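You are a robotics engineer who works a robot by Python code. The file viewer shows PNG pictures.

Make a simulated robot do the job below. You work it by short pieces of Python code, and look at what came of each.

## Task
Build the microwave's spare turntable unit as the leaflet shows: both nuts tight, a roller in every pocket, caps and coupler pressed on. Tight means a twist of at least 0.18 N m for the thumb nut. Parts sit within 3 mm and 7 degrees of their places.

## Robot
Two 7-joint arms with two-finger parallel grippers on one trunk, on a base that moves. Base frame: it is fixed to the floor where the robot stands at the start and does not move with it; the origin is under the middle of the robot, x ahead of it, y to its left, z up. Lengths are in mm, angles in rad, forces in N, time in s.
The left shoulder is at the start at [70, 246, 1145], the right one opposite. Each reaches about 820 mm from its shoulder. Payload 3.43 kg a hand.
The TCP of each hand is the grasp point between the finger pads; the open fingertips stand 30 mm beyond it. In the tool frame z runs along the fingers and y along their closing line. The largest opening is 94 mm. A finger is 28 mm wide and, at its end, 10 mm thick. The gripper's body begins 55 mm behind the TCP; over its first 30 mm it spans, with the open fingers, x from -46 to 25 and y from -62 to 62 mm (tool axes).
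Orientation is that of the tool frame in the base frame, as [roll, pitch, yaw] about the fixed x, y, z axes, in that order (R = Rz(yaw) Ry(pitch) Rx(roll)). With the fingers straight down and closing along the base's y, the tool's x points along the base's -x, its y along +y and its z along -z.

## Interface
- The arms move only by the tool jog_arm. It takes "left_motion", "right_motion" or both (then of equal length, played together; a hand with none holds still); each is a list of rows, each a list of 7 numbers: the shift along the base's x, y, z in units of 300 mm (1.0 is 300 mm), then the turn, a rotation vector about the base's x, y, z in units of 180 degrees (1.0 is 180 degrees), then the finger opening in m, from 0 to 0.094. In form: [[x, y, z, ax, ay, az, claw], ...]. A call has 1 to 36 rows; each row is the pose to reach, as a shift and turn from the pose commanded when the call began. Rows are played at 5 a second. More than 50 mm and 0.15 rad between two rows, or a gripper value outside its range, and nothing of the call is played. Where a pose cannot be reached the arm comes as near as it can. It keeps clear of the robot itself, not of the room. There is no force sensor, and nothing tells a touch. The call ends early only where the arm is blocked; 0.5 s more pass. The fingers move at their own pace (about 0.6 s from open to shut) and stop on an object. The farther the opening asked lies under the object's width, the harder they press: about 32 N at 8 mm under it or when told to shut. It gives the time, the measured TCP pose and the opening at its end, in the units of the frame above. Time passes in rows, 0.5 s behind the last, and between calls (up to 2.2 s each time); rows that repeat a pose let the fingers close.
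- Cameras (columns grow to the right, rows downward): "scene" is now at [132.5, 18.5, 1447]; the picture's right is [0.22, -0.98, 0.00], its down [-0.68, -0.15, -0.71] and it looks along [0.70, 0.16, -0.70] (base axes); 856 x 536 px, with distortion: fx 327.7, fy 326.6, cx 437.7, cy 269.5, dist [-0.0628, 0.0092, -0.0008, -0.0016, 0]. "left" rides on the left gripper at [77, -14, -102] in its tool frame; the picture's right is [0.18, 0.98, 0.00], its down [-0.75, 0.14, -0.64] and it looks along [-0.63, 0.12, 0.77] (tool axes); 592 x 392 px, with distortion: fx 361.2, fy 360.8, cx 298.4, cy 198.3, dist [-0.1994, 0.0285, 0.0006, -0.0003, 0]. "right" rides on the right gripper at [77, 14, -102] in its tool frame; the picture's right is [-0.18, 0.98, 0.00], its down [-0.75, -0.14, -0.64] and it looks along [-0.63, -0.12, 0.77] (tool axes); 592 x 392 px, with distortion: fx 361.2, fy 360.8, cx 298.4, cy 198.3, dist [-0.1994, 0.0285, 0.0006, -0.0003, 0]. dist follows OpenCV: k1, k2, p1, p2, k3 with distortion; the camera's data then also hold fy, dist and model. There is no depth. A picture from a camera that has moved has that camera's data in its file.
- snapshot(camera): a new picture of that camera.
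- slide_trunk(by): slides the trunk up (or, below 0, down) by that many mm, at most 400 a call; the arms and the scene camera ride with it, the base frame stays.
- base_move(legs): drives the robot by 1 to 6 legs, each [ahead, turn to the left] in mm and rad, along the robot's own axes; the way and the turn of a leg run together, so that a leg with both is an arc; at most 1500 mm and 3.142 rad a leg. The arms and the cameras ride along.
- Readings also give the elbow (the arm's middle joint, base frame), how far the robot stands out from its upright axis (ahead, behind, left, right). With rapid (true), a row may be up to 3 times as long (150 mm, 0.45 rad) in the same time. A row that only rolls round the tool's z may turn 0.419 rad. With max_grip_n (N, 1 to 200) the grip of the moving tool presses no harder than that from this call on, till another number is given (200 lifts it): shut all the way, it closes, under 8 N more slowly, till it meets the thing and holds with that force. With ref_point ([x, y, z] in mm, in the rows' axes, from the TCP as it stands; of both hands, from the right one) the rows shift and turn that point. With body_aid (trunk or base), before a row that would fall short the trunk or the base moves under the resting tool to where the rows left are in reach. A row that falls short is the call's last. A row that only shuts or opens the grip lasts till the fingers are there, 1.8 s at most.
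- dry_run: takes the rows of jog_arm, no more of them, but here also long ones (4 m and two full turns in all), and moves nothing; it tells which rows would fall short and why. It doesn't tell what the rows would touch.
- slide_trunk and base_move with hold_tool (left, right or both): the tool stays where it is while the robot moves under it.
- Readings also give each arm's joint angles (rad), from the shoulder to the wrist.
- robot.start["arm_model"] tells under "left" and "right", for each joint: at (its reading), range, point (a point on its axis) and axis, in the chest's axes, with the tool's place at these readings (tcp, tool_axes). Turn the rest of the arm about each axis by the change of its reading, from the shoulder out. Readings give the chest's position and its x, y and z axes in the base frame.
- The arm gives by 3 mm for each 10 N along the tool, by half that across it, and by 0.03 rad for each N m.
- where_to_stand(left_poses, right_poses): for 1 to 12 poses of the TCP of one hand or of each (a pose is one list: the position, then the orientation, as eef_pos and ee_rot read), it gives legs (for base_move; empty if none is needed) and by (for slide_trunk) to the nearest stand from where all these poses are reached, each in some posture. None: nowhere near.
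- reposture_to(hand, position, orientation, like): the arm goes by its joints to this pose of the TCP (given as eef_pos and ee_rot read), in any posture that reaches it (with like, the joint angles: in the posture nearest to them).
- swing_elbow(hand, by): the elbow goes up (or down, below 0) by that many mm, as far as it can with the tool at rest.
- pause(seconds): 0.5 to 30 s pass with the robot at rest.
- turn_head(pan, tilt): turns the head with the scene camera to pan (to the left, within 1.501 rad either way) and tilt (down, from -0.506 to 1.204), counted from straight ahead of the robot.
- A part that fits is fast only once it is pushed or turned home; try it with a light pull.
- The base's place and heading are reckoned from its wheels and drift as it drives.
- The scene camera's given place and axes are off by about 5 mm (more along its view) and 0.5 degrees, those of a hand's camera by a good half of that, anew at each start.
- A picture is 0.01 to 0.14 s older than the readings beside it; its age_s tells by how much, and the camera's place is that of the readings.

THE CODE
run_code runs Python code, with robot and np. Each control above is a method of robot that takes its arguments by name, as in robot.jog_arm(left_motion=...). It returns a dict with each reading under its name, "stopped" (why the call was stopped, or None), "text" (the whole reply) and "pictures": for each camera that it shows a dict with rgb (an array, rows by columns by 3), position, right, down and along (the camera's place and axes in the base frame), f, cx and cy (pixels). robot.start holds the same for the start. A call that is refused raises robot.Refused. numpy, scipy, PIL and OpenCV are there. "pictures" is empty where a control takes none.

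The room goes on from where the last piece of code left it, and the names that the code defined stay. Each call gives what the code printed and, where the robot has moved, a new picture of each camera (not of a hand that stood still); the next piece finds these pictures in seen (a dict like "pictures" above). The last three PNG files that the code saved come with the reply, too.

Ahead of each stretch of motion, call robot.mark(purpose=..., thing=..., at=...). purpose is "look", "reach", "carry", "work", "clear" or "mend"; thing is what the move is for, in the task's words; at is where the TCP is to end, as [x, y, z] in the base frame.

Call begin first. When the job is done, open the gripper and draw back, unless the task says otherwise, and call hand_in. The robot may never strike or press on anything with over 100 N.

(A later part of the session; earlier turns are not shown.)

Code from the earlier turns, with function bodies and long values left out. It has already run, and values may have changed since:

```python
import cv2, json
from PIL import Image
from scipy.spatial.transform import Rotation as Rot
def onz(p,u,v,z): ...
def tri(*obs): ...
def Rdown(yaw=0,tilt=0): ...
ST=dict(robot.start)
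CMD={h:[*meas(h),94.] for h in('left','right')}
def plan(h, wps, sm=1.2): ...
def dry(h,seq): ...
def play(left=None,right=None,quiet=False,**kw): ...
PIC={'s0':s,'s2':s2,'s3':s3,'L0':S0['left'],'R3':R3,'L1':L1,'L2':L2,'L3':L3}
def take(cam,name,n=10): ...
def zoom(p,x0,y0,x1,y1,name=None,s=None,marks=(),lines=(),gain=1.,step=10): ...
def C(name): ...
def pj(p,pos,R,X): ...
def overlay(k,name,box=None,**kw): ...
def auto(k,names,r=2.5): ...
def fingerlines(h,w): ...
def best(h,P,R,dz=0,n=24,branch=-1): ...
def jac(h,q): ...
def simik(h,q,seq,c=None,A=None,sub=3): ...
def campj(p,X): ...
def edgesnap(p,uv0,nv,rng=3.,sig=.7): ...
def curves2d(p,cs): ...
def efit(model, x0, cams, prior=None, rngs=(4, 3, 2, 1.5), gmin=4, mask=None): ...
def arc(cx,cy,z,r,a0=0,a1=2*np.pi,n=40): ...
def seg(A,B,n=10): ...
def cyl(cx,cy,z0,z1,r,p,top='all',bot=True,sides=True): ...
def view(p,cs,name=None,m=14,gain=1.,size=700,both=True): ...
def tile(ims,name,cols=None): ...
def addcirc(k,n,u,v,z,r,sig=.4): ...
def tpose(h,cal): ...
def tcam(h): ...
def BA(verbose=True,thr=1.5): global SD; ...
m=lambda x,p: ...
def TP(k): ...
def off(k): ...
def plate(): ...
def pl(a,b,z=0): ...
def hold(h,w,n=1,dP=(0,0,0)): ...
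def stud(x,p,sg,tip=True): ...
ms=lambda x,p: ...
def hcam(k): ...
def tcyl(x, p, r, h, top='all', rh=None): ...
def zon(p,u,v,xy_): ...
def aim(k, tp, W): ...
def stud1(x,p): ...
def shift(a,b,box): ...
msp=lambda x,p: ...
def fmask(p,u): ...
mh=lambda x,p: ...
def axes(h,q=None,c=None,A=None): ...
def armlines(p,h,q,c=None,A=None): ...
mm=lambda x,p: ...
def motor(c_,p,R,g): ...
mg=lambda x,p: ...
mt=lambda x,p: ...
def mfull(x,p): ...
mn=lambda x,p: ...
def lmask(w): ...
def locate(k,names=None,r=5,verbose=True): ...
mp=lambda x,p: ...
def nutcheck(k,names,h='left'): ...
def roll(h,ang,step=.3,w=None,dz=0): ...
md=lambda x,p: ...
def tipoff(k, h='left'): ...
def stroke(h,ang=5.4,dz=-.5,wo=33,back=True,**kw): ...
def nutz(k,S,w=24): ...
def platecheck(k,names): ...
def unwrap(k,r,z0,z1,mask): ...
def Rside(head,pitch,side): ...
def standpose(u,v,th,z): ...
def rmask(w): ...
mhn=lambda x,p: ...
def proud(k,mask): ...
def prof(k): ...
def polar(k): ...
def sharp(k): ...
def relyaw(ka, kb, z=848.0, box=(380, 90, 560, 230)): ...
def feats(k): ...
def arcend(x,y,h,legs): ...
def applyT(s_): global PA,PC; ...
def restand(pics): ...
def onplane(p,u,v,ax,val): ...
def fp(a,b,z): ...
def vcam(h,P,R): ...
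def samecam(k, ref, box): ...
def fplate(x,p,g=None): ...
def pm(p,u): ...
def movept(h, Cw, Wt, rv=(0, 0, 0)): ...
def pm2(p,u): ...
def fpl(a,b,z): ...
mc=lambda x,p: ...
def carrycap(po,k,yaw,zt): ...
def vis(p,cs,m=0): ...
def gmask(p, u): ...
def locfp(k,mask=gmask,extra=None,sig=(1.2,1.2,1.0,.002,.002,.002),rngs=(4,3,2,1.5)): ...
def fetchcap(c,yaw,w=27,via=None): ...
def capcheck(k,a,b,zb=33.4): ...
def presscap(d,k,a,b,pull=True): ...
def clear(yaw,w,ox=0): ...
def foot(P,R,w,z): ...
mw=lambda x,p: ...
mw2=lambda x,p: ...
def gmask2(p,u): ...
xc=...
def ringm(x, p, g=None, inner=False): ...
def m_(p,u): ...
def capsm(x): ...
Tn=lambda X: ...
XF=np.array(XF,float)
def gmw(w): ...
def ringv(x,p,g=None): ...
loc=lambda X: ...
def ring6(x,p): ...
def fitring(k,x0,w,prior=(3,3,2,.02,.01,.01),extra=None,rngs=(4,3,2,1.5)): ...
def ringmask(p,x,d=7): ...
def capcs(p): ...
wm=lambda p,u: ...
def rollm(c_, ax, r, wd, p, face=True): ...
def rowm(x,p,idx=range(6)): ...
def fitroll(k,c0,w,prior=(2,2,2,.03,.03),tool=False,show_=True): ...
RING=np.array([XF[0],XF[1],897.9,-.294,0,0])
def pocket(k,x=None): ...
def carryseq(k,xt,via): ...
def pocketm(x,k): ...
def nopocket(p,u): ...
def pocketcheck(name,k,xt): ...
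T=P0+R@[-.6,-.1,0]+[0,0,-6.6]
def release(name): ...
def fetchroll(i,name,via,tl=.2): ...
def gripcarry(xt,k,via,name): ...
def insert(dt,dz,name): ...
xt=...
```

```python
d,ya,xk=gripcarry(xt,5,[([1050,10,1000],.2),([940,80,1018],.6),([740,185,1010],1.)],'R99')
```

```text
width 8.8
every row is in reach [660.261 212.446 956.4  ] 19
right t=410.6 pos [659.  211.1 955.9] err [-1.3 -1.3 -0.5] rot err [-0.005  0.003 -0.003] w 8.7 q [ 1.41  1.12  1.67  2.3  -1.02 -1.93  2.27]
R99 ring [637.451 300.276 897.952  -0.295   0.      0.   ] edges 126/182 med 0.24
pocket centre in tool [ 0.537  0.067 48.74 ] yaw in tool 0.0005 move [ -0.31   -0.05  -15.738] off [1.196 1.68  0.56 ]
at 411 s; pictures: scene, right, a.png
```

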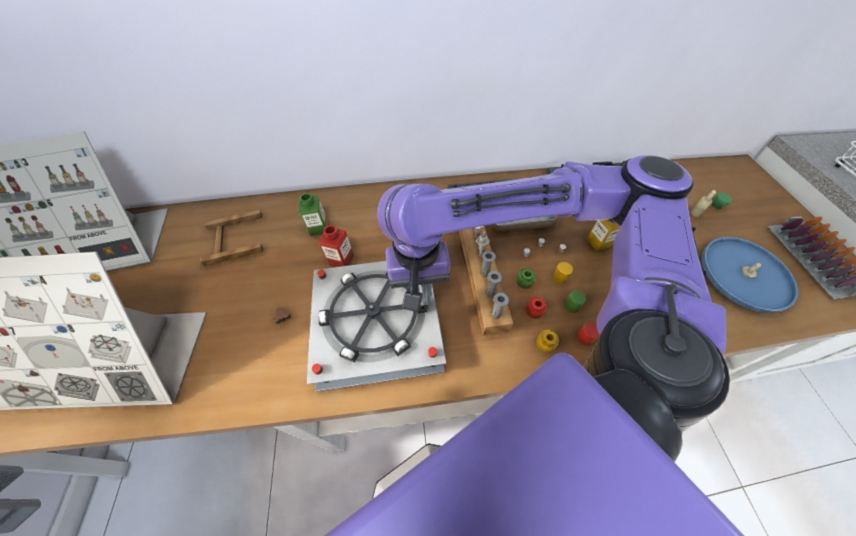

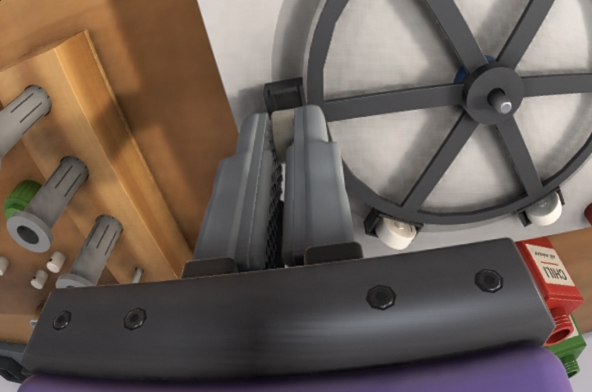

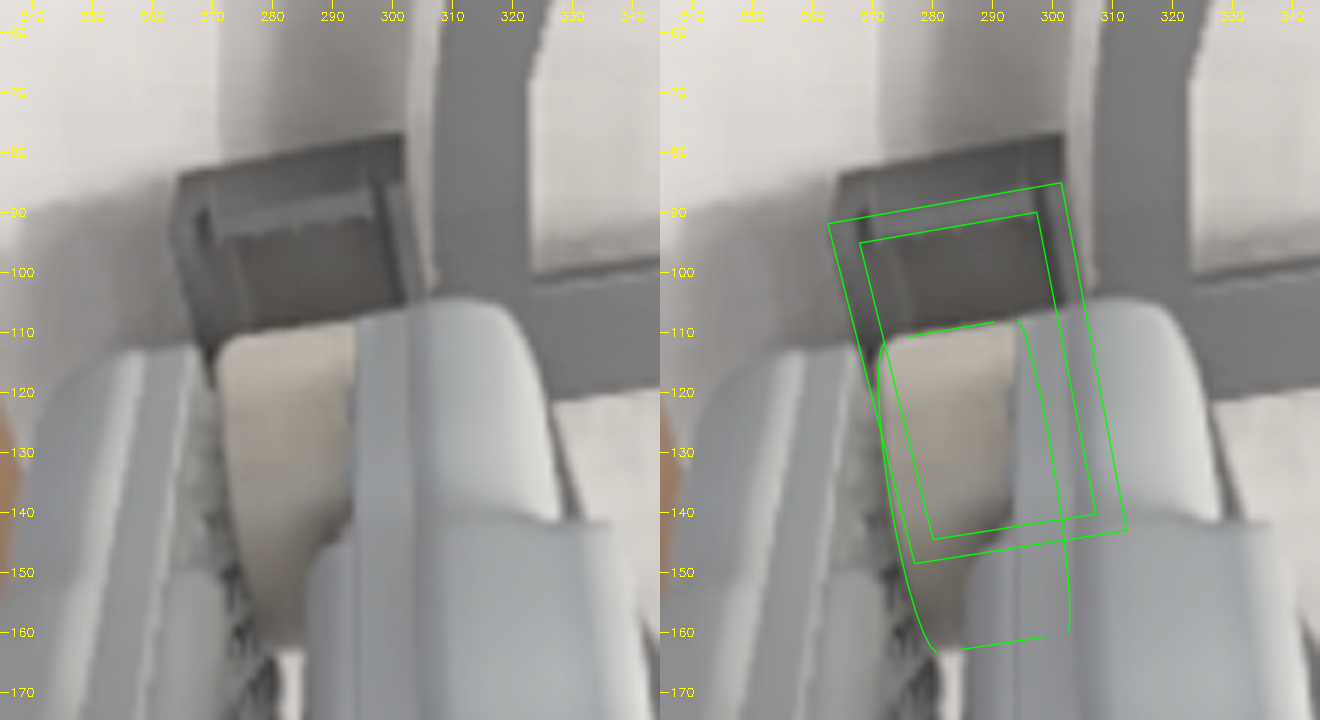

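```python
insert((.3,.4),-15.7,'R100')
Image.fromarray(np.hstack([zoom(PIC['R48'],392,132,468,208,None,s=9,gain=1.4),zoom(PIC['R91i'],435,92,511,168,None,s=9,gain=1.4)])).save('b.png')
print([ (k,PIC[k]['stand']) for k in PIC if k[0]=='L'][:14])
```

```text
right t=412.2 pos [660.  211.3 940.4] err [ 0.1 -1.5 -0.3] rot err [-0.005  0.003 -0.003] w 8.7 q [ 1.38  1.12  1.65  2.29 -1.08 -1.89  2.24]
[('L0', 0), ('L1', 0), ('L2', 0), ('L3', 0), ('L4', 1), ('L5', 1), ('L8', 1), ('L9', 1), ('L10', 1), ('L11', 1), ('L12', 1), ('L13', 1), ('L14', 1), ('L15', 1)]
at 414 s; pictures: scene, right, a.png, b.png
```

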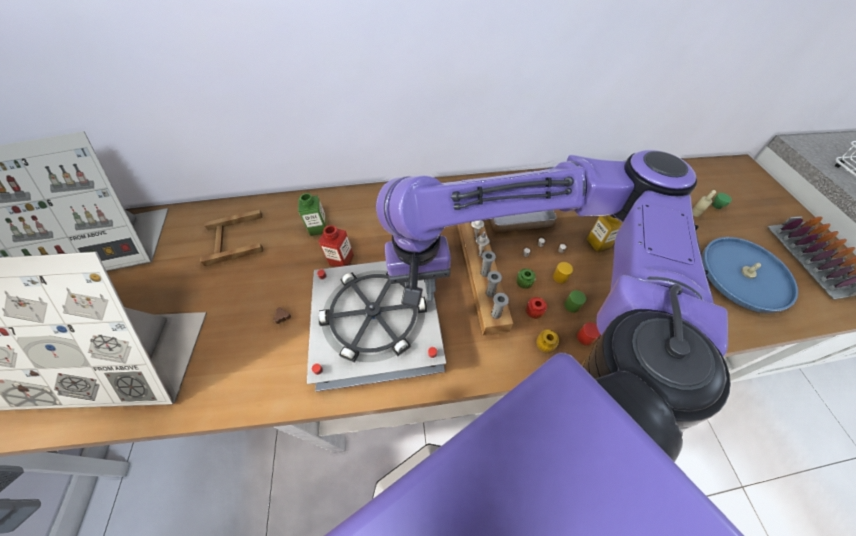

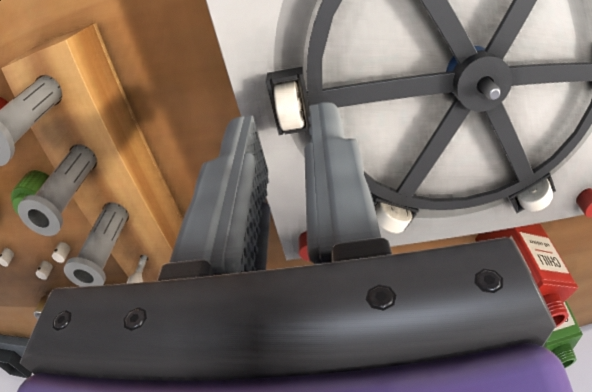

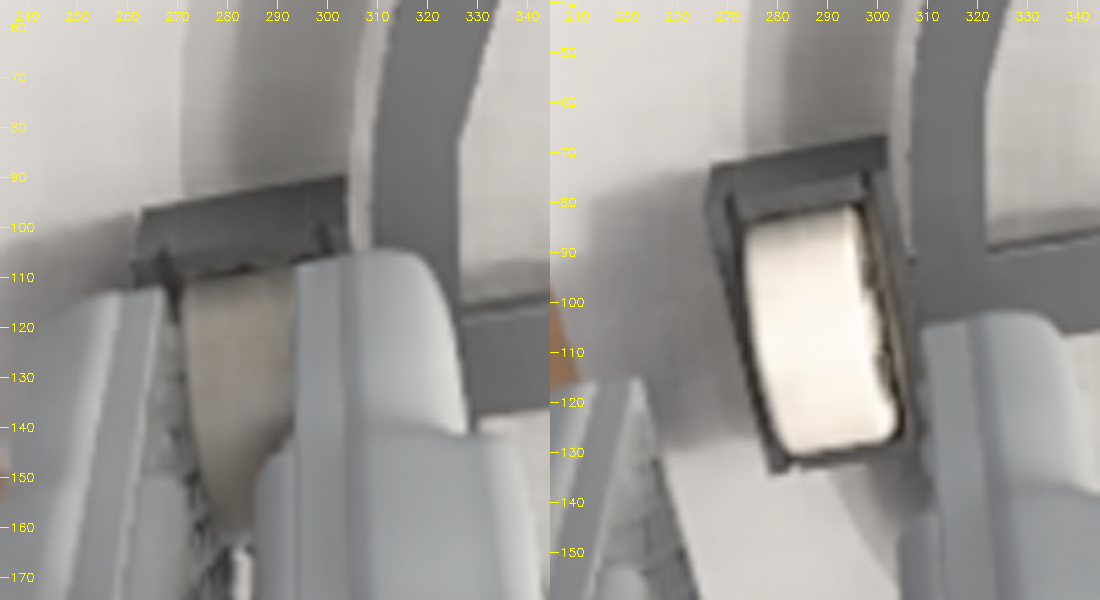

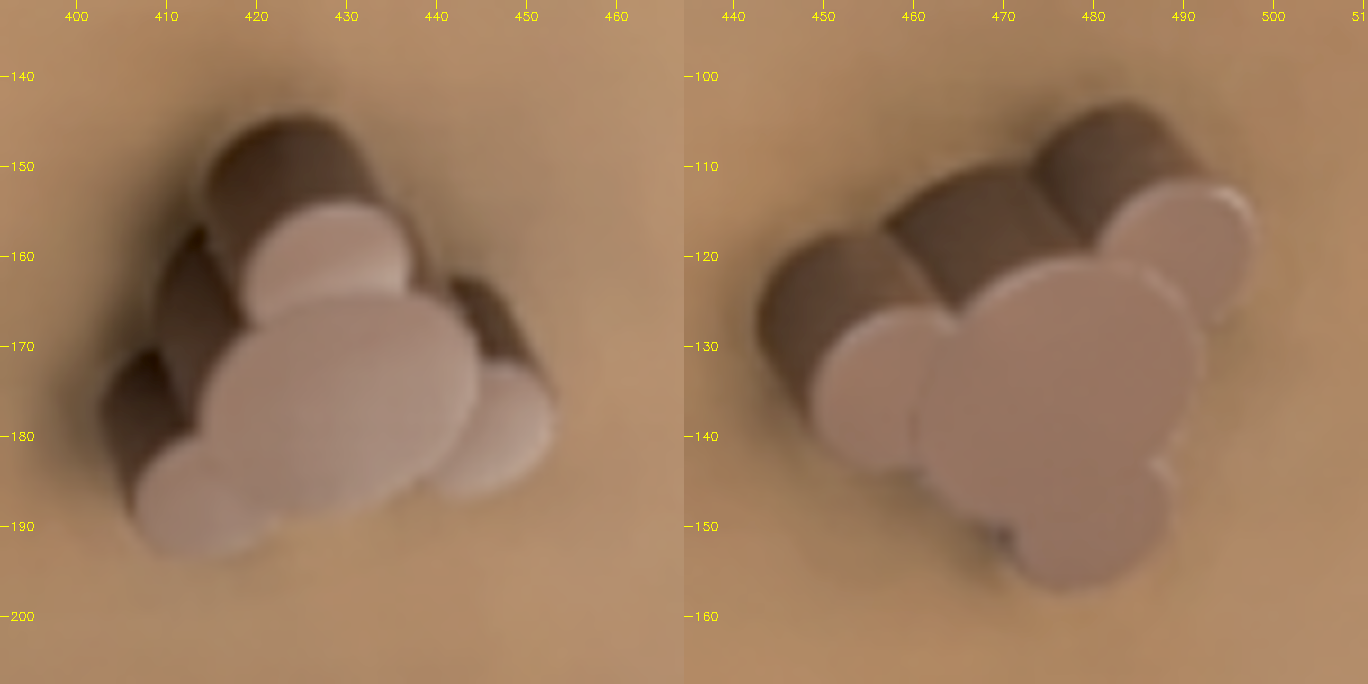

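```python
a=C('R48');b=C('R91i')
print(tri((a,429.3,176.3),(b,476.5,135.3)))
for z in(852,):
    print([onz(b,u,v,z).round(1) for u,v in[(458,135),(489,120.5),(480,149)]])
ims=[zoom(PIC[k],0,0,592,392,None,s=1,step=50) for k in['L1','L2','L3','L4']]
tile(ims,'a.png',cols=2)
```

```text
(array([642. , 507.7, 850.8]), [0.1, 0.1])
[array([642.2, 494.3, 852. ]), array([630.3, 511.8, 852. ]), array([651.1, 512.9, 852. ])]
at 414 s; pictures: a.png
```

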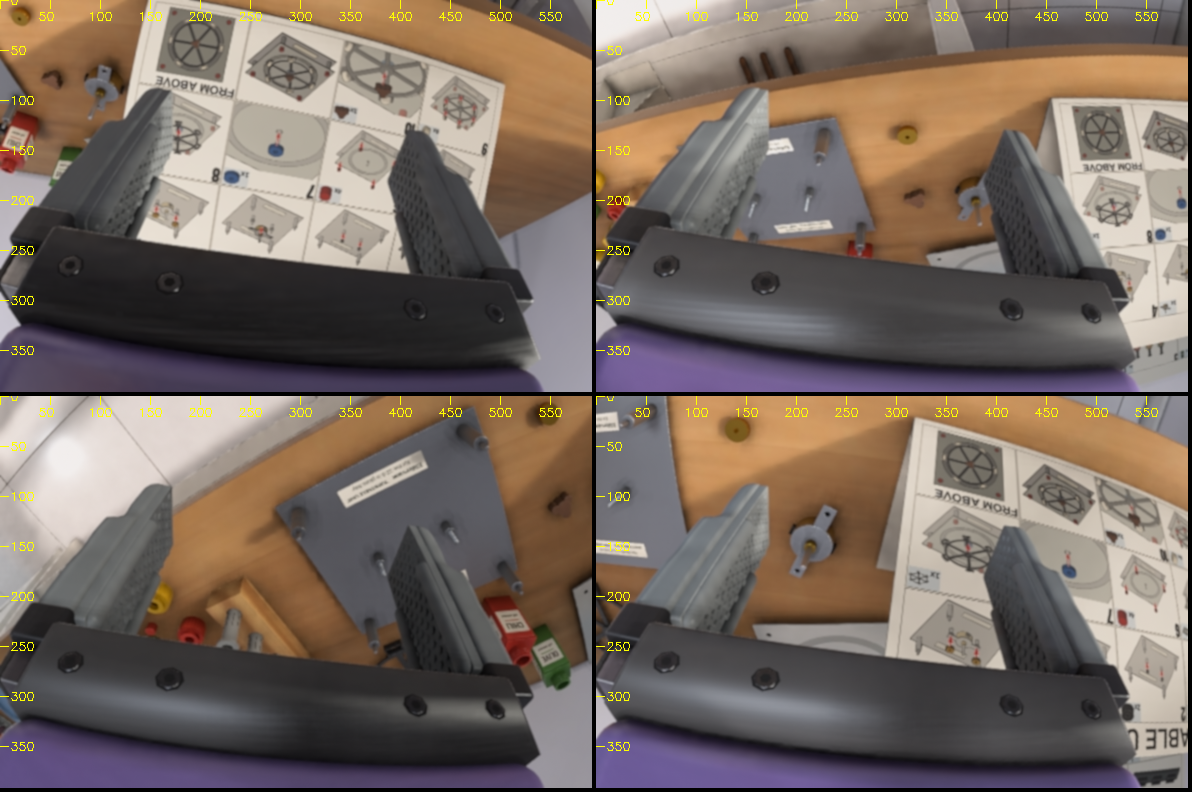

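```python
def rot180(k,box,s,gain=1.2):
    x0,y0,x1,y1=box;im=cv2.resize(PIC[k]['rgb'][y0:y1,x0:x1],None,fx=s,fy=s,interpolation=cv2.INTER_LANCZOS4)[::-1,::-1]
    return (255*(im/255.)**(1/gain)).astype('u1')
Image.fromarray(rot180('L1',(150,0,440,125),6,1.3)).save('a.png')
Image.fromarray(rot180('L4',(325,22,585,150),6,1.3)).save('b.png')
# which other pictures see the 'from above' panel, and how large
X=np.array([490,700,870.])
for k,p_ in PIC.items():
    try:
        p=C(k);u=campj(p,[X])[0];dist=np.linalg.norm(X-p['position'])
        if (X-p['position'])@p['along']>.6*dist and 0<u[0]<p['rgb'].shape[1] and 0<u[1]<(280 if k[0]!='s' else 536) and dist<450: print(k,u.round(0),round(dist))
    except Exception as e: pass
```

```text
L1 [185.  50.] 425
L4 [349.  84.] 380
L8 [351.  92.] 362
L29 [14. 39.] 364
L39 [162. 152.] 391
at 414 s; pictures: a.png, b.png
```

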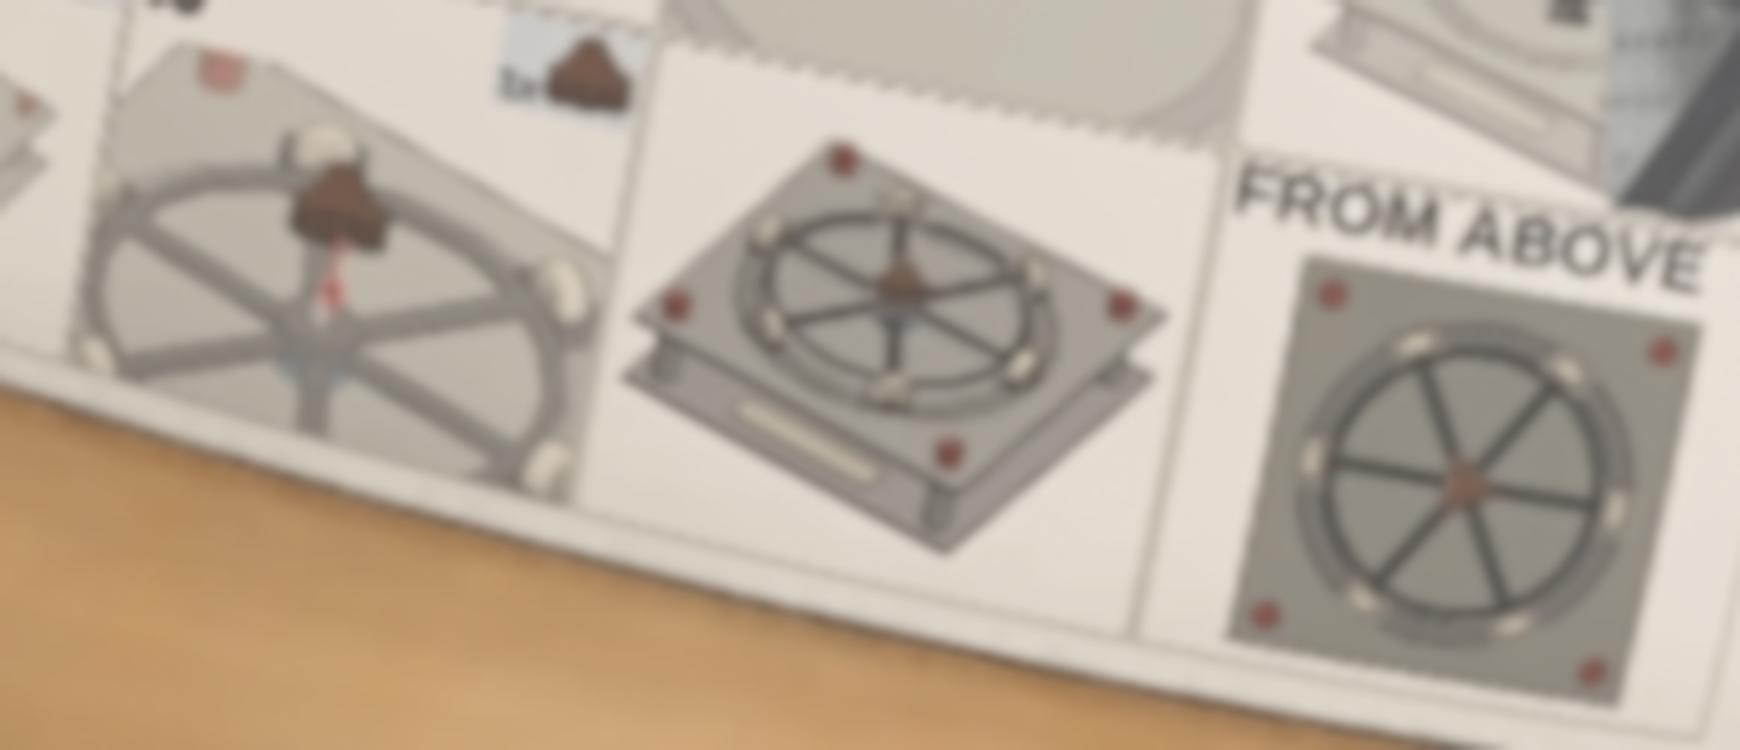

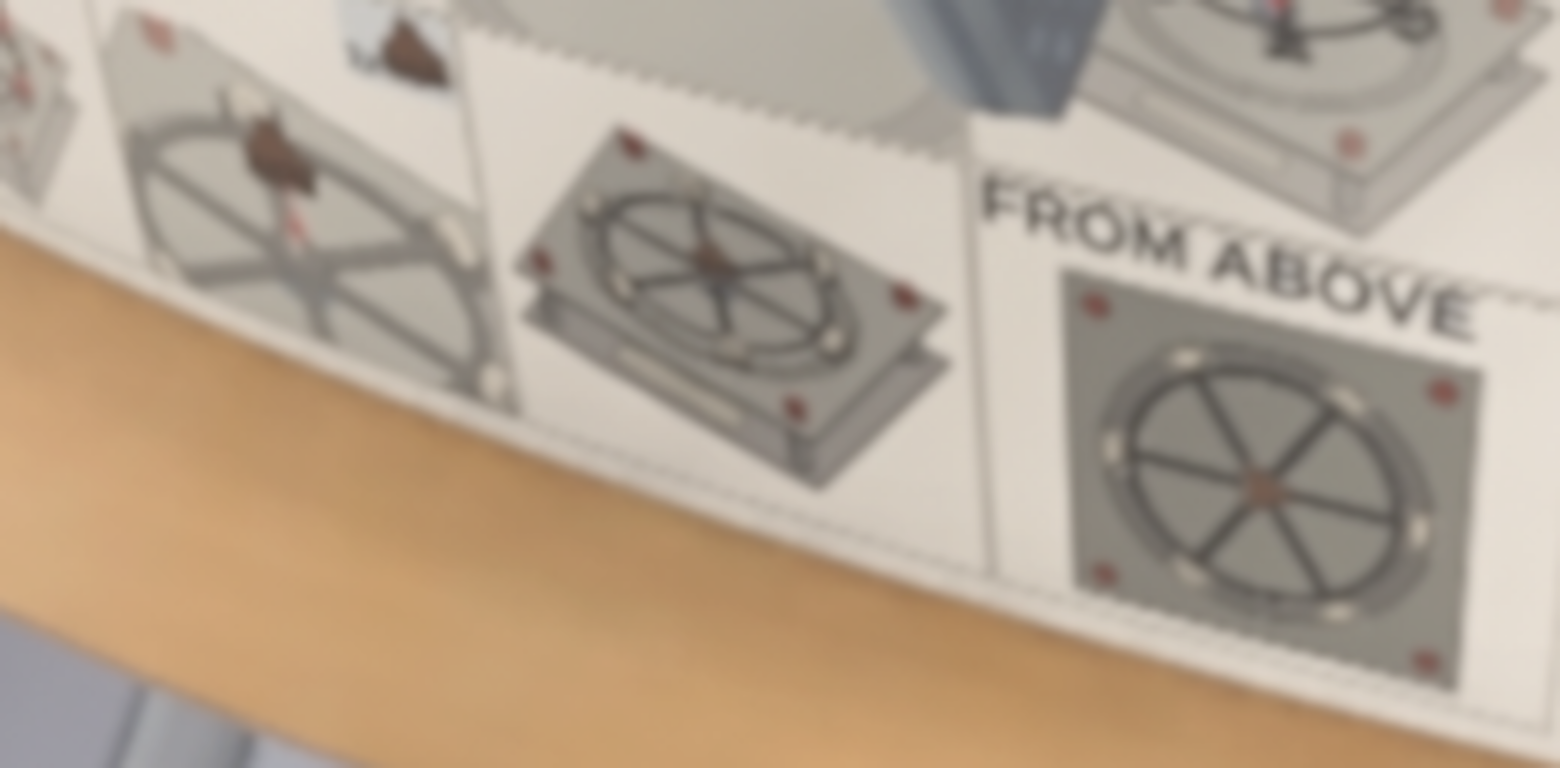

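```python
def coupm(x,p,g=None,M=None):
    # x: centre of the underside (3), lobe angle ; g: body r, body h, lobe distance, lobe r, lobe h ; M: optional rotation of the part's axes
    g=x[4:] if g is None else g;r0,h0,dl,rl,hl=g[:5];M=np.eye(3) if M is None else M
    R=M@Rot.from_euler('z',x[3]).as_matrix();q=R.T@(p['position']-np.array(x[:3]));out=[arc(0,0,h0,r0,n=30)];ca=np.arctan2(q[1],q[0])
    for i in range(3):
        a=i*2*np.pi/3;cx,cy=dl*np.cos(a),dl*np.sin(a);out.append(arc(cx,cy,hl,rl,a-1.7,a+1.7,14))
        da=(ca-a+np.pi)%(2*np.pi)-np.pi;lo=max(-1.7,da-1.3);hi=min(1.7,da+1.3)
        if abs(da)<1.45: out.append(arc(cx,cy,0,rl,a+lo,a+hi,12))
    return [X@R.T+np.array(x[:3]) for X in out]
ims=[]
for k in['R48','R50','R90','R91i']:
    p=C(k);x=efit(coupm,[641.7,507,840.3,-1.5,10,12,12,6,10.5],[p],prior=[3,3,.05,.1,1,2,1,1,2],rngs=(3,2,1.5),gmin=2.5);print(k,x,efit.info)
    ims.append(view(p,coupm(x,p),None,size=420,gain=1.3,both=False))
tile(ims,'a.png',cols=4)
```

```text
R48 [642.521 506.816 840.3    -1.515  10.681  11.938  12.253   6.036  11.802] edges 81/84 med 0.15
R50 [642.419 507.128 840.3    -1.522  10.651  11.915  12.333   6.018  11.695] edges 82/84 med 0.14
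R90 [642.309 507.478 840.3    -1.505  10.858  11.715  12.23    6.07   11.549] edges 88/96 med 0.20
R91i [641.232 506.418 840.3    -1.511  10.845  11.596  12.003   6.293  11.556] edges 87/96 med 0.17
at 414 s; pictures: a.png
```

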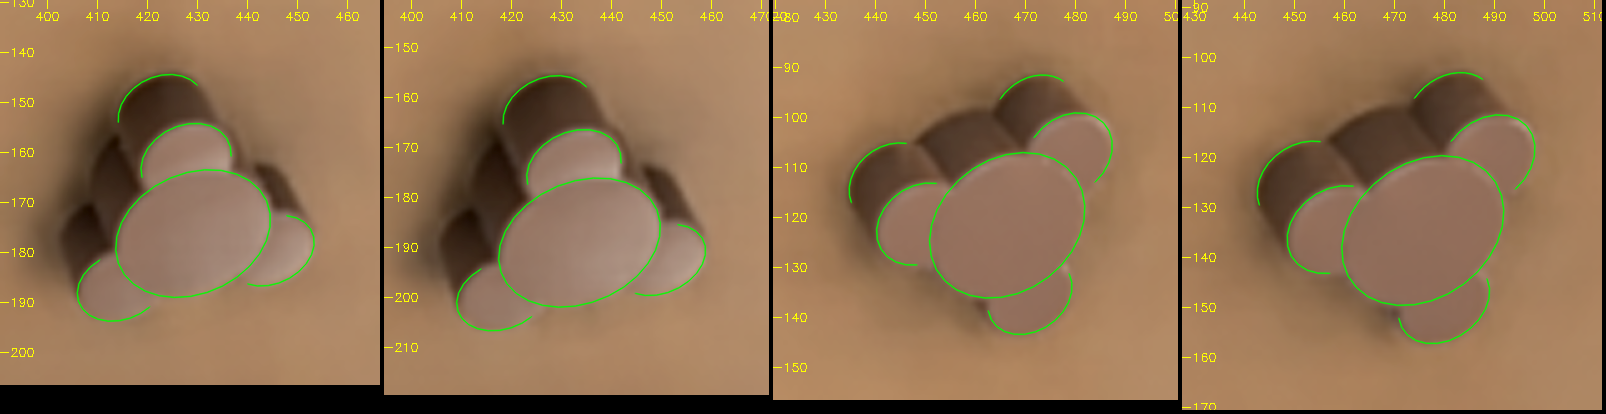

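```python
GC=[10.7,11.9,12.2,6.05,11.7];ca=-1.513+4*np.pi/3;yaw=ca-np.pi/2;Rn=Rdown(yaw)
G=np.r_[np.array([642,507.])+3.05*np.array([np.cos(ca),np.sin(ca)])+[.6,1.2],873.2]
seq=plan('right',[([655,290,990],Rdown(.45),30),([645,450,985],Rdown(.95),43),(G+[0,-8,65],Rn,43),(G+[0,0,26],None,None,30),(G,None,None,11)])
t=dry('right',seq);print(t,len(seq))
if 'every row' in t:
    robot.mark(purpose="reach",thing="coupler",at=G.tolist())
    play(right=seq);take('right','R101');take('scene','s33');p=C('R101');print(off('R101'))
    x=efit(lambda x,p:coupm(x,p,GC),[642,507,840.3,-1.513],[p],prior=[3,3,1.5,.1],rngs=(6,4,3,2,1.5),gmin=2.5,mask=gmw(43));print(x,efit.info)
    P,R=TP('R101');cb=R.T@(x[:3]-P);lv=R.T@[np.cos(x[3]+4*np.pi/3),np.sin(x[3]+4*np.pi/3),0];print('underside centre in tool',cb,'lobe dir',lv)
    view(p,coupm(x,p,GC),'a.png',size=500,m=25,gain=1.3)
```

```text
every row is in reach 13
right t=417.0 pos [639.2 509.4 873.5] err [-0.7 -0.2  0.3] rot err [-0.002 -0.004  0.002] w 42.8 q [ 1.25  0.02  1.75  1.04 -1.34 -1.89  1.19]
(array([ 0.598,  0.968, -0.316]), array([ 0.002,  0.003, -0.003]))
[640.707 506.256 842.946  -1.503] edges 79/96 med 0.25
underside centre in tool [ 1.442 -2.232 30.578] lobe dir [ 0.008  1.    -0.003]
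at 417 s; pictures: scene, right, a.png
```

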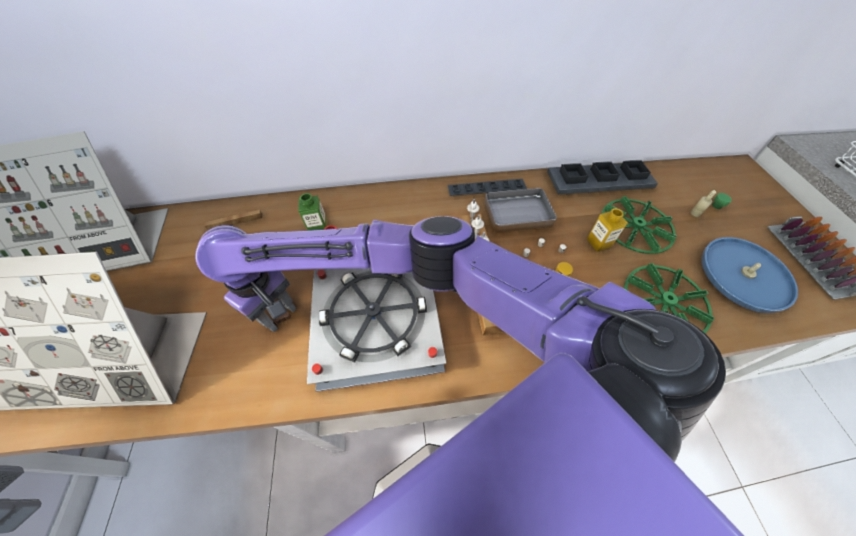

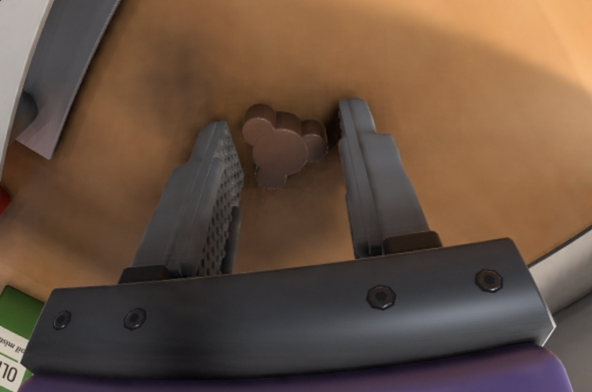

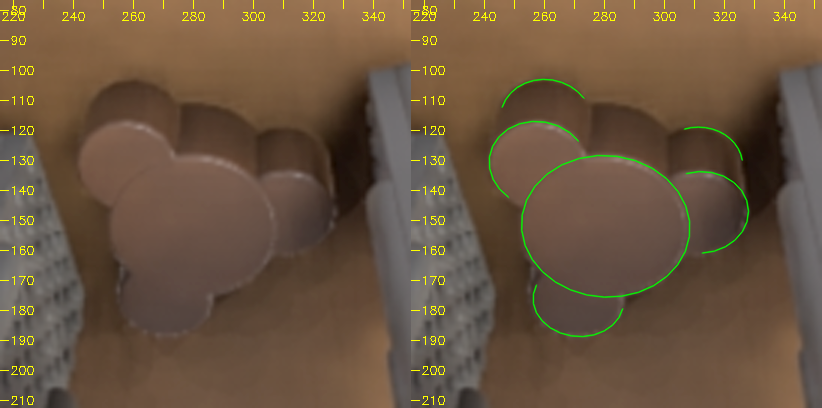

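```python
x=efit(coupm,[642,507.3,840.3,-1.503,10.9,13,12.4,6.1,11.8],[p],prior=[3,3,.05,.1,1,2,1,1,2],rngs=(3,2,1.5),gmin=2.5,mask=gmw(43));print(x,efit.info);GC=list(x[4:])
cb=R.T@(x[:3]-P);print(cb)
dd=CMD['right'][1]@[0,cb[1]+GC[2]/4,0];print(dd)
play(right=hold('right',36,1,dd)+hold('right',0,3,dd))
take('right','R102');t=hcam('R102')
MT=np.diag([1,-1,-1.])   # part axes in the tool frame: z up
def fitcoup(k,x0):
    t=hcam(k);mod=lambda x,p:coupm(x,p,GC,Rot.from_euler('xy',x[4:6]).as_matrix()@MT)
    x=efit(mod,x0,[t],prior=[2,2,.3,.05,.01,.01],rngs=(3,2,1.5),gmin=2.5,mask=lambda p,u:(u[:,0]>np.interp(u[:,1],[115,160,190],[243,256,259]))&(u[:,0]<np.interp(u[:,1],[100,140,150],[318,318,314])));print(k,'coupler in tool',x,efit.info);return x,mod
xc,mod=fitcoup('R102',[cb[0],-3.1,cb[2],-np.pi/2,0,0])
view(t,mod(xc,t),'a.png',size=500,m=25,gain=1.3)
assert 27<ST['right_width']<33
P=CMD['right'][0];yaw=XF[5]-np.pi/2+4*np.pi/3-np.pi/2-(xc[3]+np.pi/2);Rn=Rdown(yaw);print(yaw)
T=np.r_[XF[:2],922.3+4]-Rn@xc[:3]+[0,.7,.8]
seq=plan('right',[(P+[0,0,35],None,None,22),(P+[0,-12,95],None,None),([641,400,988],Rn,None),(T+[0,14,28],None,None),(T+[0,0,11],None,None,20),(T,None,None,7)])
tt=dry('right',seq);print(tt,T)
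if 'every row' in tt:
    robot.mark(purpose="carry",thing="coupler",at=T.tolist())
    play(right=seq);take('right','R103')
```

```text
[641.853 507.489 840.3    -1.504  10.996  11.909  12.409   6.269  11.853] edges 82/96 med 0.21
[-0.174 -2.698 33.225]
[-0.361  0.182  0.   ]
right t=418.4 pos [640.6 507.9 872.4] err [ 1.1 -1.9 -0.8] rot err [-0.003 -0.004  0.002] w 29.6 q [ 1.25  0.02  1.75  1.04 -1.34 -1.89  1.19]
Traceback (most recent call last):
  File "code182", line 10, in <module>
    xc,mod=fitcoup('R102',[cb[0],-3.1,cb[2],-np.pi/2,0,0])
           ~~~~~~~^^^^^^^^^^^^^^^^^^^^^^^^^^^^^^^^^^^^^^^^
  File "code182", line 9, in fitcoup
    x=efit(mod,x0,[t],prior=[2,2,.3,.05,.01,.01],rngs=(3,2,1.5),gmin=2.5,mask=lambda p,u:(u[:,0]>np.interp(u[:,1],[115,160,190],[243,256,259]))&(u[:,0]<np.interp(u[:,1],[100,140,150],[318,318,314])));print(k,'coupler in tool',x,efit.info);return x,mod
  File "code26", line 28, in efit
    s_=least_squares(f,x,loss='cauchy',f_scale=1.);x=s_.x
  File "code26", line 27, in f
    def f(x): return np.concatenate([((np.concatenate([campj(p,X) for X in model(x,p)])-e)*n).sum(1)*w/.5 for p,(e,n,w) in zip(cams,E)]+[(x-x0)/prior])
                                       ~~~~~~~~~~~~~~~~~~~~~~~~~~~~~~~~~~~~~~~~~~~~~~~~^~
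ValueError: operands could not be broadcast together with shapes (84,2) (96,2)
at 418 s; pictures: scene, right
```

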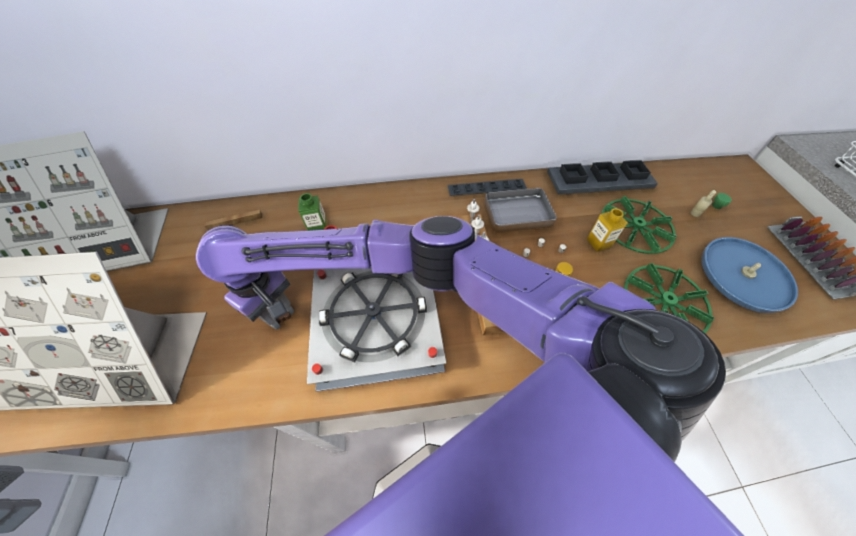

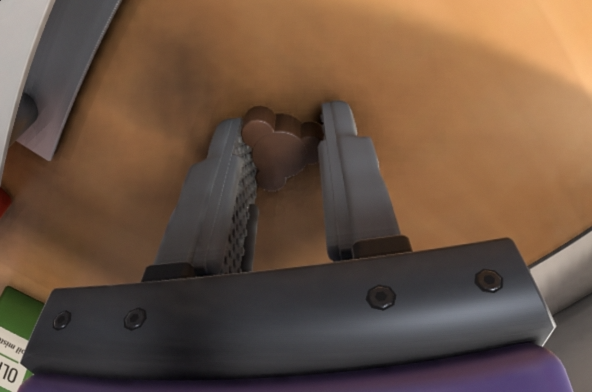

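```python
def coupt(x,p):
    r0,h0,dl,rl,hl=GC;R=Rot.from_euler('xy',x[4:6]).as_matrix()@MT@Rot.from_euler('z',x[3]).as_matrix();out=[arc(0,0,h0,r0,n=30)]
    for i in range(3):
        a=i*2*np.pi/3;cx,cy=dl*np.cos(a),dl*np.sin(a);out.append(arc(cx,cy,hl,rl,a-1.7,a+1.7,14))
        if i==0: out.append(arc(cx,cy,0,rl,.5,1.7,10))
        if i==1: out.append(arc(cx,cy,0,rl,a-1.6,a+.5,14))
    out.append(arc(0,0,0,r0,.6,1.5,8))
    return [X@R.T+np.array(x[:3]) for X in out]
def fitcoup(k,x0):
    t=hcam(k)
    x=efit(coupt,x0,[t],prior=[2,2,.3,.05,.01,.01],rngs=(3,2,1.5),gmin=2.5,mask=lambda p,u:(u[:,0]>np.interp(u[:,1],[115,160,190],[243,256,259]))&(u[:,0]<np.interp(u[:,1],[100,140,150],[318,318,314])));print(k,'coupler in tool',x,efit.info);return x
xc=fitcoup('R102',[-.6,-3.1,32.8,-np.pi/2,0,0]);t=hcam('R102')
view(t,coupt(xc,t),'a.png',size=500,m=25,gain=1.3)
assert abs(xc[3]+np.pi/2)<.05 and abs(xc[1]+3.1)<1.5
P=CMD['right'][0];yaw=XF[5]-np.pi/2+4*np.pi/3-np.pi/2-(xc[3]+np.pi/2);Rn=Rdown(yaw);print(yaw)
T=np.r_[XF[:2],922.3+4]-Rn@xc[:3]+[0,.7,.8]
seq=plan('right',[(P+[0,0,35],None,None,22),(P+[0,-12,95],None,None),([641,400,988],Rn,None),(T+[0,14,28],None,None),(T+[0,0,11],None,None,20),(T,None,None,7)])
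tt=dry('right',seq);print(tt,T)
if 'every row' in tt:
    robot.mark(purpose="carry",thing="coupler",at=T.tolist())
    play(right=seq);take('right','R103')
```

```text
R102 coupler in tool [-0.745 -3.071 32.495 -1.563  0.002 -0.004] edges 56/104 med 0.18
1.271156036020067
every row is in reach [637.042 302.404 959.595]
right t=421.3 pos [636.3 300.7 959.2] err [-0.7 -1.7 -0.4] rot err [ 0.002 -0.003  0.004] w 29.6 q [ 1.26  0.75  1.83  2.07 -1.02 -2.12  1.43]
at 421 s; pictures: scene, right, a.png
```

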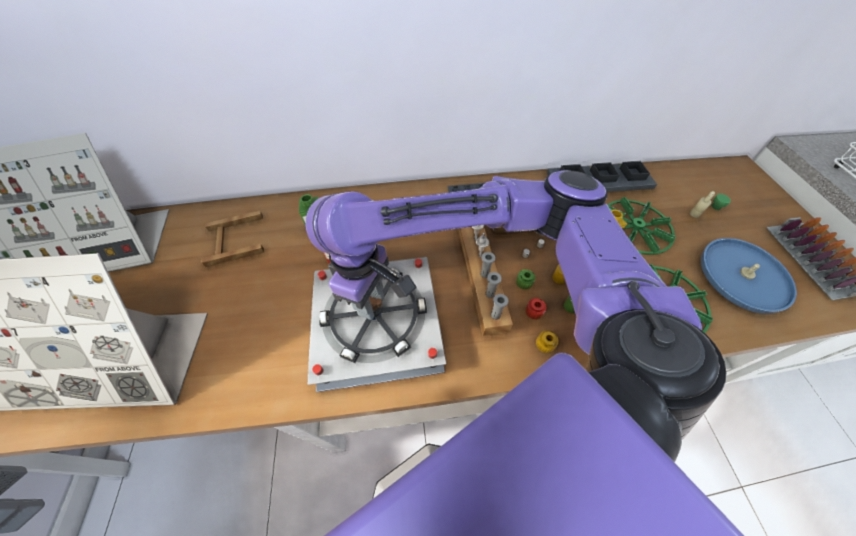

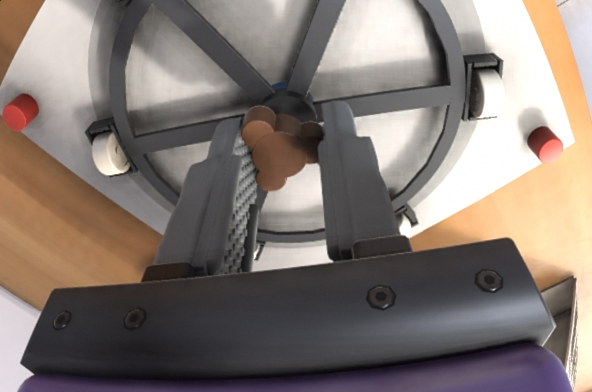

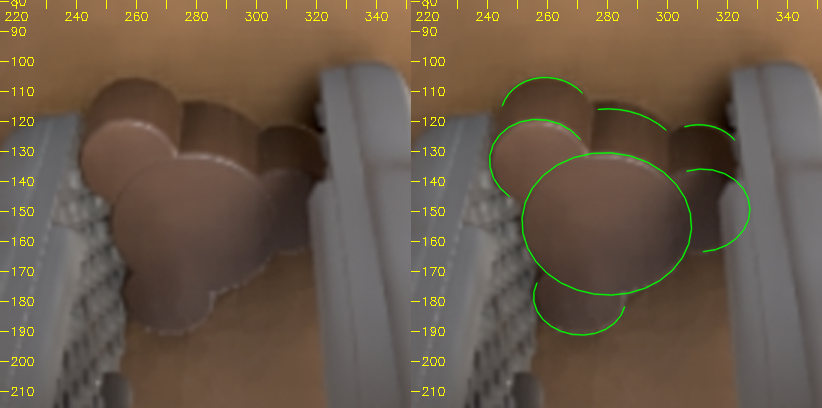

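```python
def coupt2(x,p):
    # x: underside centre (3), angle, body r, body h, lobe distance, lobe r, lobe bottom, lobe top
    r0,h0,dl,rl,z1,hl=x[4:10];R=MT@Rot.from_euler('z',x[3]).as_matrix();out=[arc(0,0,h0,r0,n=30)]
    for i in range(3):
        a=i*2*np.pi/3;cx,cy=dl*np.cos(a),dl*np.sin(a);out.append(arc(cx,cy,hl,rl,a-1.7,a+1.7,14))
        if i==0: out.append(arc(cx,cy,z1,rl,.5,1.7,10))
        if i==1: out.append(arc(cx,cy,z1,rl,a-1.6,a+.5,14))
    out.append(arc(0,0,0,r0,.65,1.45,10))
    return [X@R.T+np.array(x[:3]) for X in out]
cm=lambda p,u:(u[:,0]>np.interp(u[:,1],[115,160,190],[243,256,259]))&(u[:,0]<np.interp(u[:,1],[100,140,150],[318,318,314]))
t=hcam('R101');xa=efit(coupt2,[1,-2.4,33.2,-1.563,10.8,14,12.2,6.15,2,13.9],[t],prior=[2,2,.05,.05,.5,2,.5,.5,2,2],rngs=(3,2,1.5),gmin=2);print(xa,efit.info)
ims=[view(t,coupt2(xa,t),None,size=500,m=15,gain=1.4,both=False)]
for k in['R102','R103']:
    t=hcam(k);xb=efit(coupt2,np.r_[.5,-2.8,32.6,xa[3:]],[t],prior=[2,2,.2,.05,.03,.05,.03,.03,.05,.05],rngs=(3,2,1.5),gmin=2,mask=cm);print(k,xb[:4],efit.info)
    ims.append(view(t,coupt2(xb,t),None,size=500,m=15,gain=1.4,both=False))
tile(ims,'a.png',cols=3)
p=C('R103');cmask=lambda p,u:~((u[:,0]>238)&(u[:,0]<328)&(u[:,1]>102)&(u[:,1]<196))
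x103=fitring('R103',RING,29.6,prior=(2,2,1,.02,.004,.004),extra=cmask)
P,R=TP('R103');print('ring centre in tool',R.T@(x103[:3]+[0,0,16]-P),off('R103'))
rm=ringmask(p,x103,6);m29=gmw(29.6)
wm=lambda p,u:rm(p,u)&m29(p,u)&(np.hypot(u[:,0]-290,u[:,1]-130)>70)&(np.hypot(u[:,0]-22,u[:,1]-112)>26)&(np.hypot(u[:,0]-546,u[:,1]-145)>26)&(np.hypot(u[:,0]-110,u[:,1]-153)>32)&(np.hypot(u[:,0]-488,u[:,1]-95)>34)
locfp('R103',mask=wm,sig=(1.2,1.2,1,.0012,.0012,.002));P,R=TP('R103');print('plate centre in tool',R.T@(np.r_[XF[:2],914]-P),off('R103'))
zoom(C('R103'),235,70,335,200,'b.png',s=7,gain=1.7)
```

```text
[ 1.169 -2.495 33.2   -1.571 10.82  14.035 12.053  6.326  2.51  14.108] edges 94/106 med 0.16
R102 [ 0.56  -2.825 32.6   -1.569] edges 66/106 med 0.12
R103 [ 0.589 -2.956 32.634 -1.596] edges 61/106 med 0.18
R103 ring [638.543 301.072 897.49   -0.299   0.002  -0.001] edges 82/258 med 0.21
ring centre in tool [-1.111 -1.532 45.601] (array([0.402, 2.031, 0.511]), array([-0.002,  0.002, -0.003]))
R103 pose fix [ 0.66 -0.17 -0.27 -0.08 -0.26 -1.2 ] edges 40/174 med 0.07
plate centre in tool [-2.006 -2.172 44.833] (array([-0.366,  2.254,  0.772]), array([-0.002,  0.003, -0.002]))
at 421 s; pictures: a.png, b.png
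```

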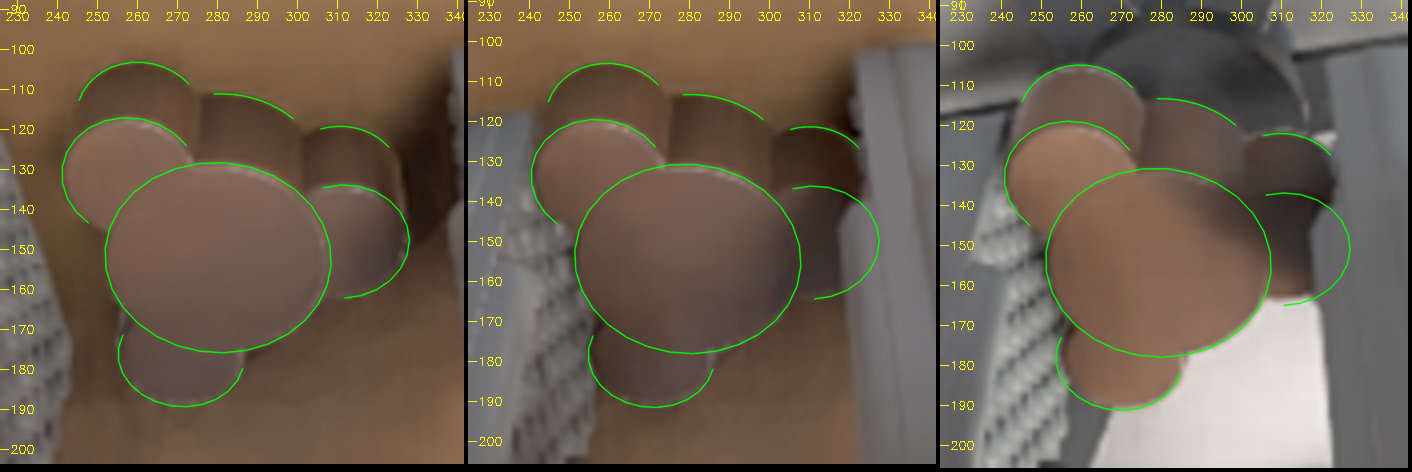

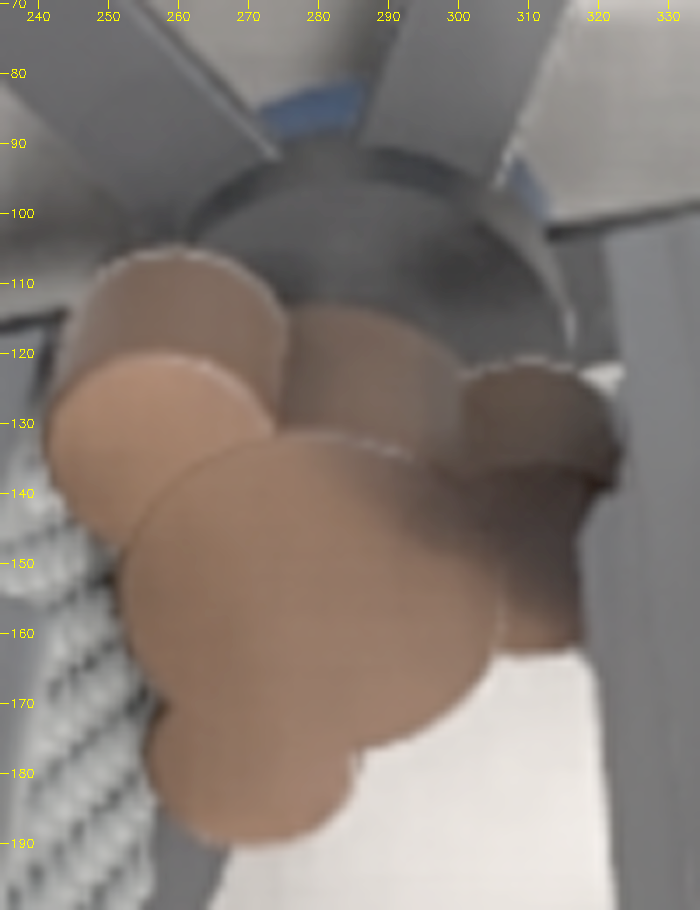

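```python
ims=[];rays=[]
for k,w in(('R90',8.5),('R93',8.5),('R96',8.5),('R97',21),('R99',8.5),('R100',21)):
    p=C(k);x=fitring(k,RING,w,prior=(2,2,1,.02,.004,.004),extra=nopocket,rngs=(5,3,2,1.5))
    # hub alone, for a local reference
    xh=efit(lambda y,p:[arc(y[0],y[1],x[2]+16,14,n=30)],x[:2],[p],prior=[1,1])
    xs=efit(lambda y,p:cyl(y[0],y[1],x[2]+16,x[2]+23.3,3.5,p,top='far',bot=False),xh,[p],prior=[1,1],rngs=(3,2,1.5));print('   hub-ring',xh-x[:2],'shaft-hub',xs-xh,efit.info)
    ims.append(view(p,[arc(xh[0],xh[1],x[2]+16,14,n=30)]+cyl(xs[0],xs[1],x[2]+16,x[2]+23.3,3.5,p,top='far',bot=False),None,size=400,m=4,gain=1.7,both=False))
tile(ims,'a.png',cols=3)
```

```text
R90 ring [638.087 301.814 898.212  -0.298  -0.     -0.003] edges 118/219 med 0.17
   hub-ring [ 0.269 -0.185] shaft-hub [0.956 0.311] edges 37/40 med 0.28
R93 ring [637.685 300.561 898.599  -0.298   0.     -0.002] edges 120/219 med 0.22
   hub-ring [0.249 0.086] shaft-hub [1.192 0.824] edges 35/40 med 0.25
R96 ring [638.988 300.467 896.735  -0.296   0.003  -0.001] edges 127/219 med 0.17
   hub-ring [0.038 0.02 ] shaft-hub [0.796 1.073] edges 34/40 med 0.24
R97 ring [638.797 300.624 897.907  -0.296   0.005   0.001] edges 133/235 med 0.19
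   hub-ring [0.056 0.022] shaft-hub [0.607 1.319] edges 29/40 med 0.26
R99 ring [637.451 300.276 897.952  -0.295   0.      0.   ] edges 126/182 med 0.24
   hub-ring [0.042 0.104] shaft-hub [0.84  1.015] edges 30/40 med 0.31
R100 ring [638.245 300.861 898.272  -0.296   0.      0.002] edges 123/188 med 0.26
   hub-ring [0.113 0.006] shaft-hub [0.614 1.008] edges 32/40 med 0.31
at 421 s; pictures: a.png
```

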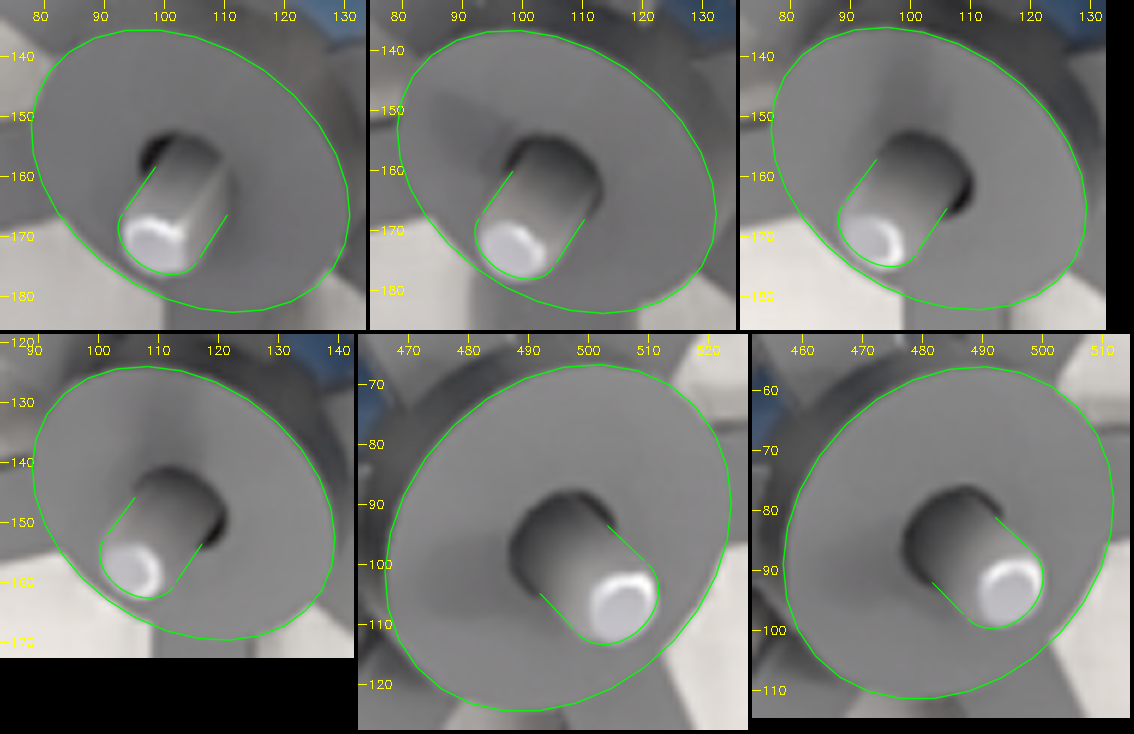

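```python
P0=CMD['right'][0].copy();R=CMD['right'][1];dd=R@[-2.6,.9,0];PC0=P0.copy()
robot.mark(purpose="work",thing="coupler",at=(P0+dd+[0,0,-12]).tolist())
play(right=plan('right',[(P0+dd+[0,0,-1],None,None,2),(P0+dd+[0,0,-9],None,None,3)],sm=.8))
def coupstate(k):
    take('right',k);t=hcam(k);xb=efit(coupt2,np.r_[.5,-2.8,32.6,xa[3:]],[t],prior=[2,2,.2,.05,.03,.05,.03,.03,.05,.05],rngs=(3,2,1.5),gmin=2,mask=cm)
    x=fitring(k,RING,29.6,prior=(2,2,1,.02,.004,.004),extra=cmask);P,R=TP(k)
    print('coupler',xb[:4],'hub top in tool',R.T@(x[:3]+[0,0,16]-P),'off',off(k)[0])
coupstate('R104')
zoom(C('R104'),235,70,335,200,'b.png',s=6,gain=1.7)
```

```text
right t=422.7 pos [636.7 303.5 950.2] err [-0.2 -1.7 -0.4] rot err [ 0.001 -0.003  0.004] w 29.6 q [ 1.25  0.74  1.82  2.06 -1.06 -2.1   1.41]
R104 ring [638.741 301.041 898.139  -0.299   0.004  -0.001] edges 77/253 med 0.23
coupler [-0.008 -3.05  33.64  -1.567] hub top in tool [ 1.855 -3.159 35.891] off [0.763 1.488 0.565]
at 423 s; pictures: scene, right, b.png
```

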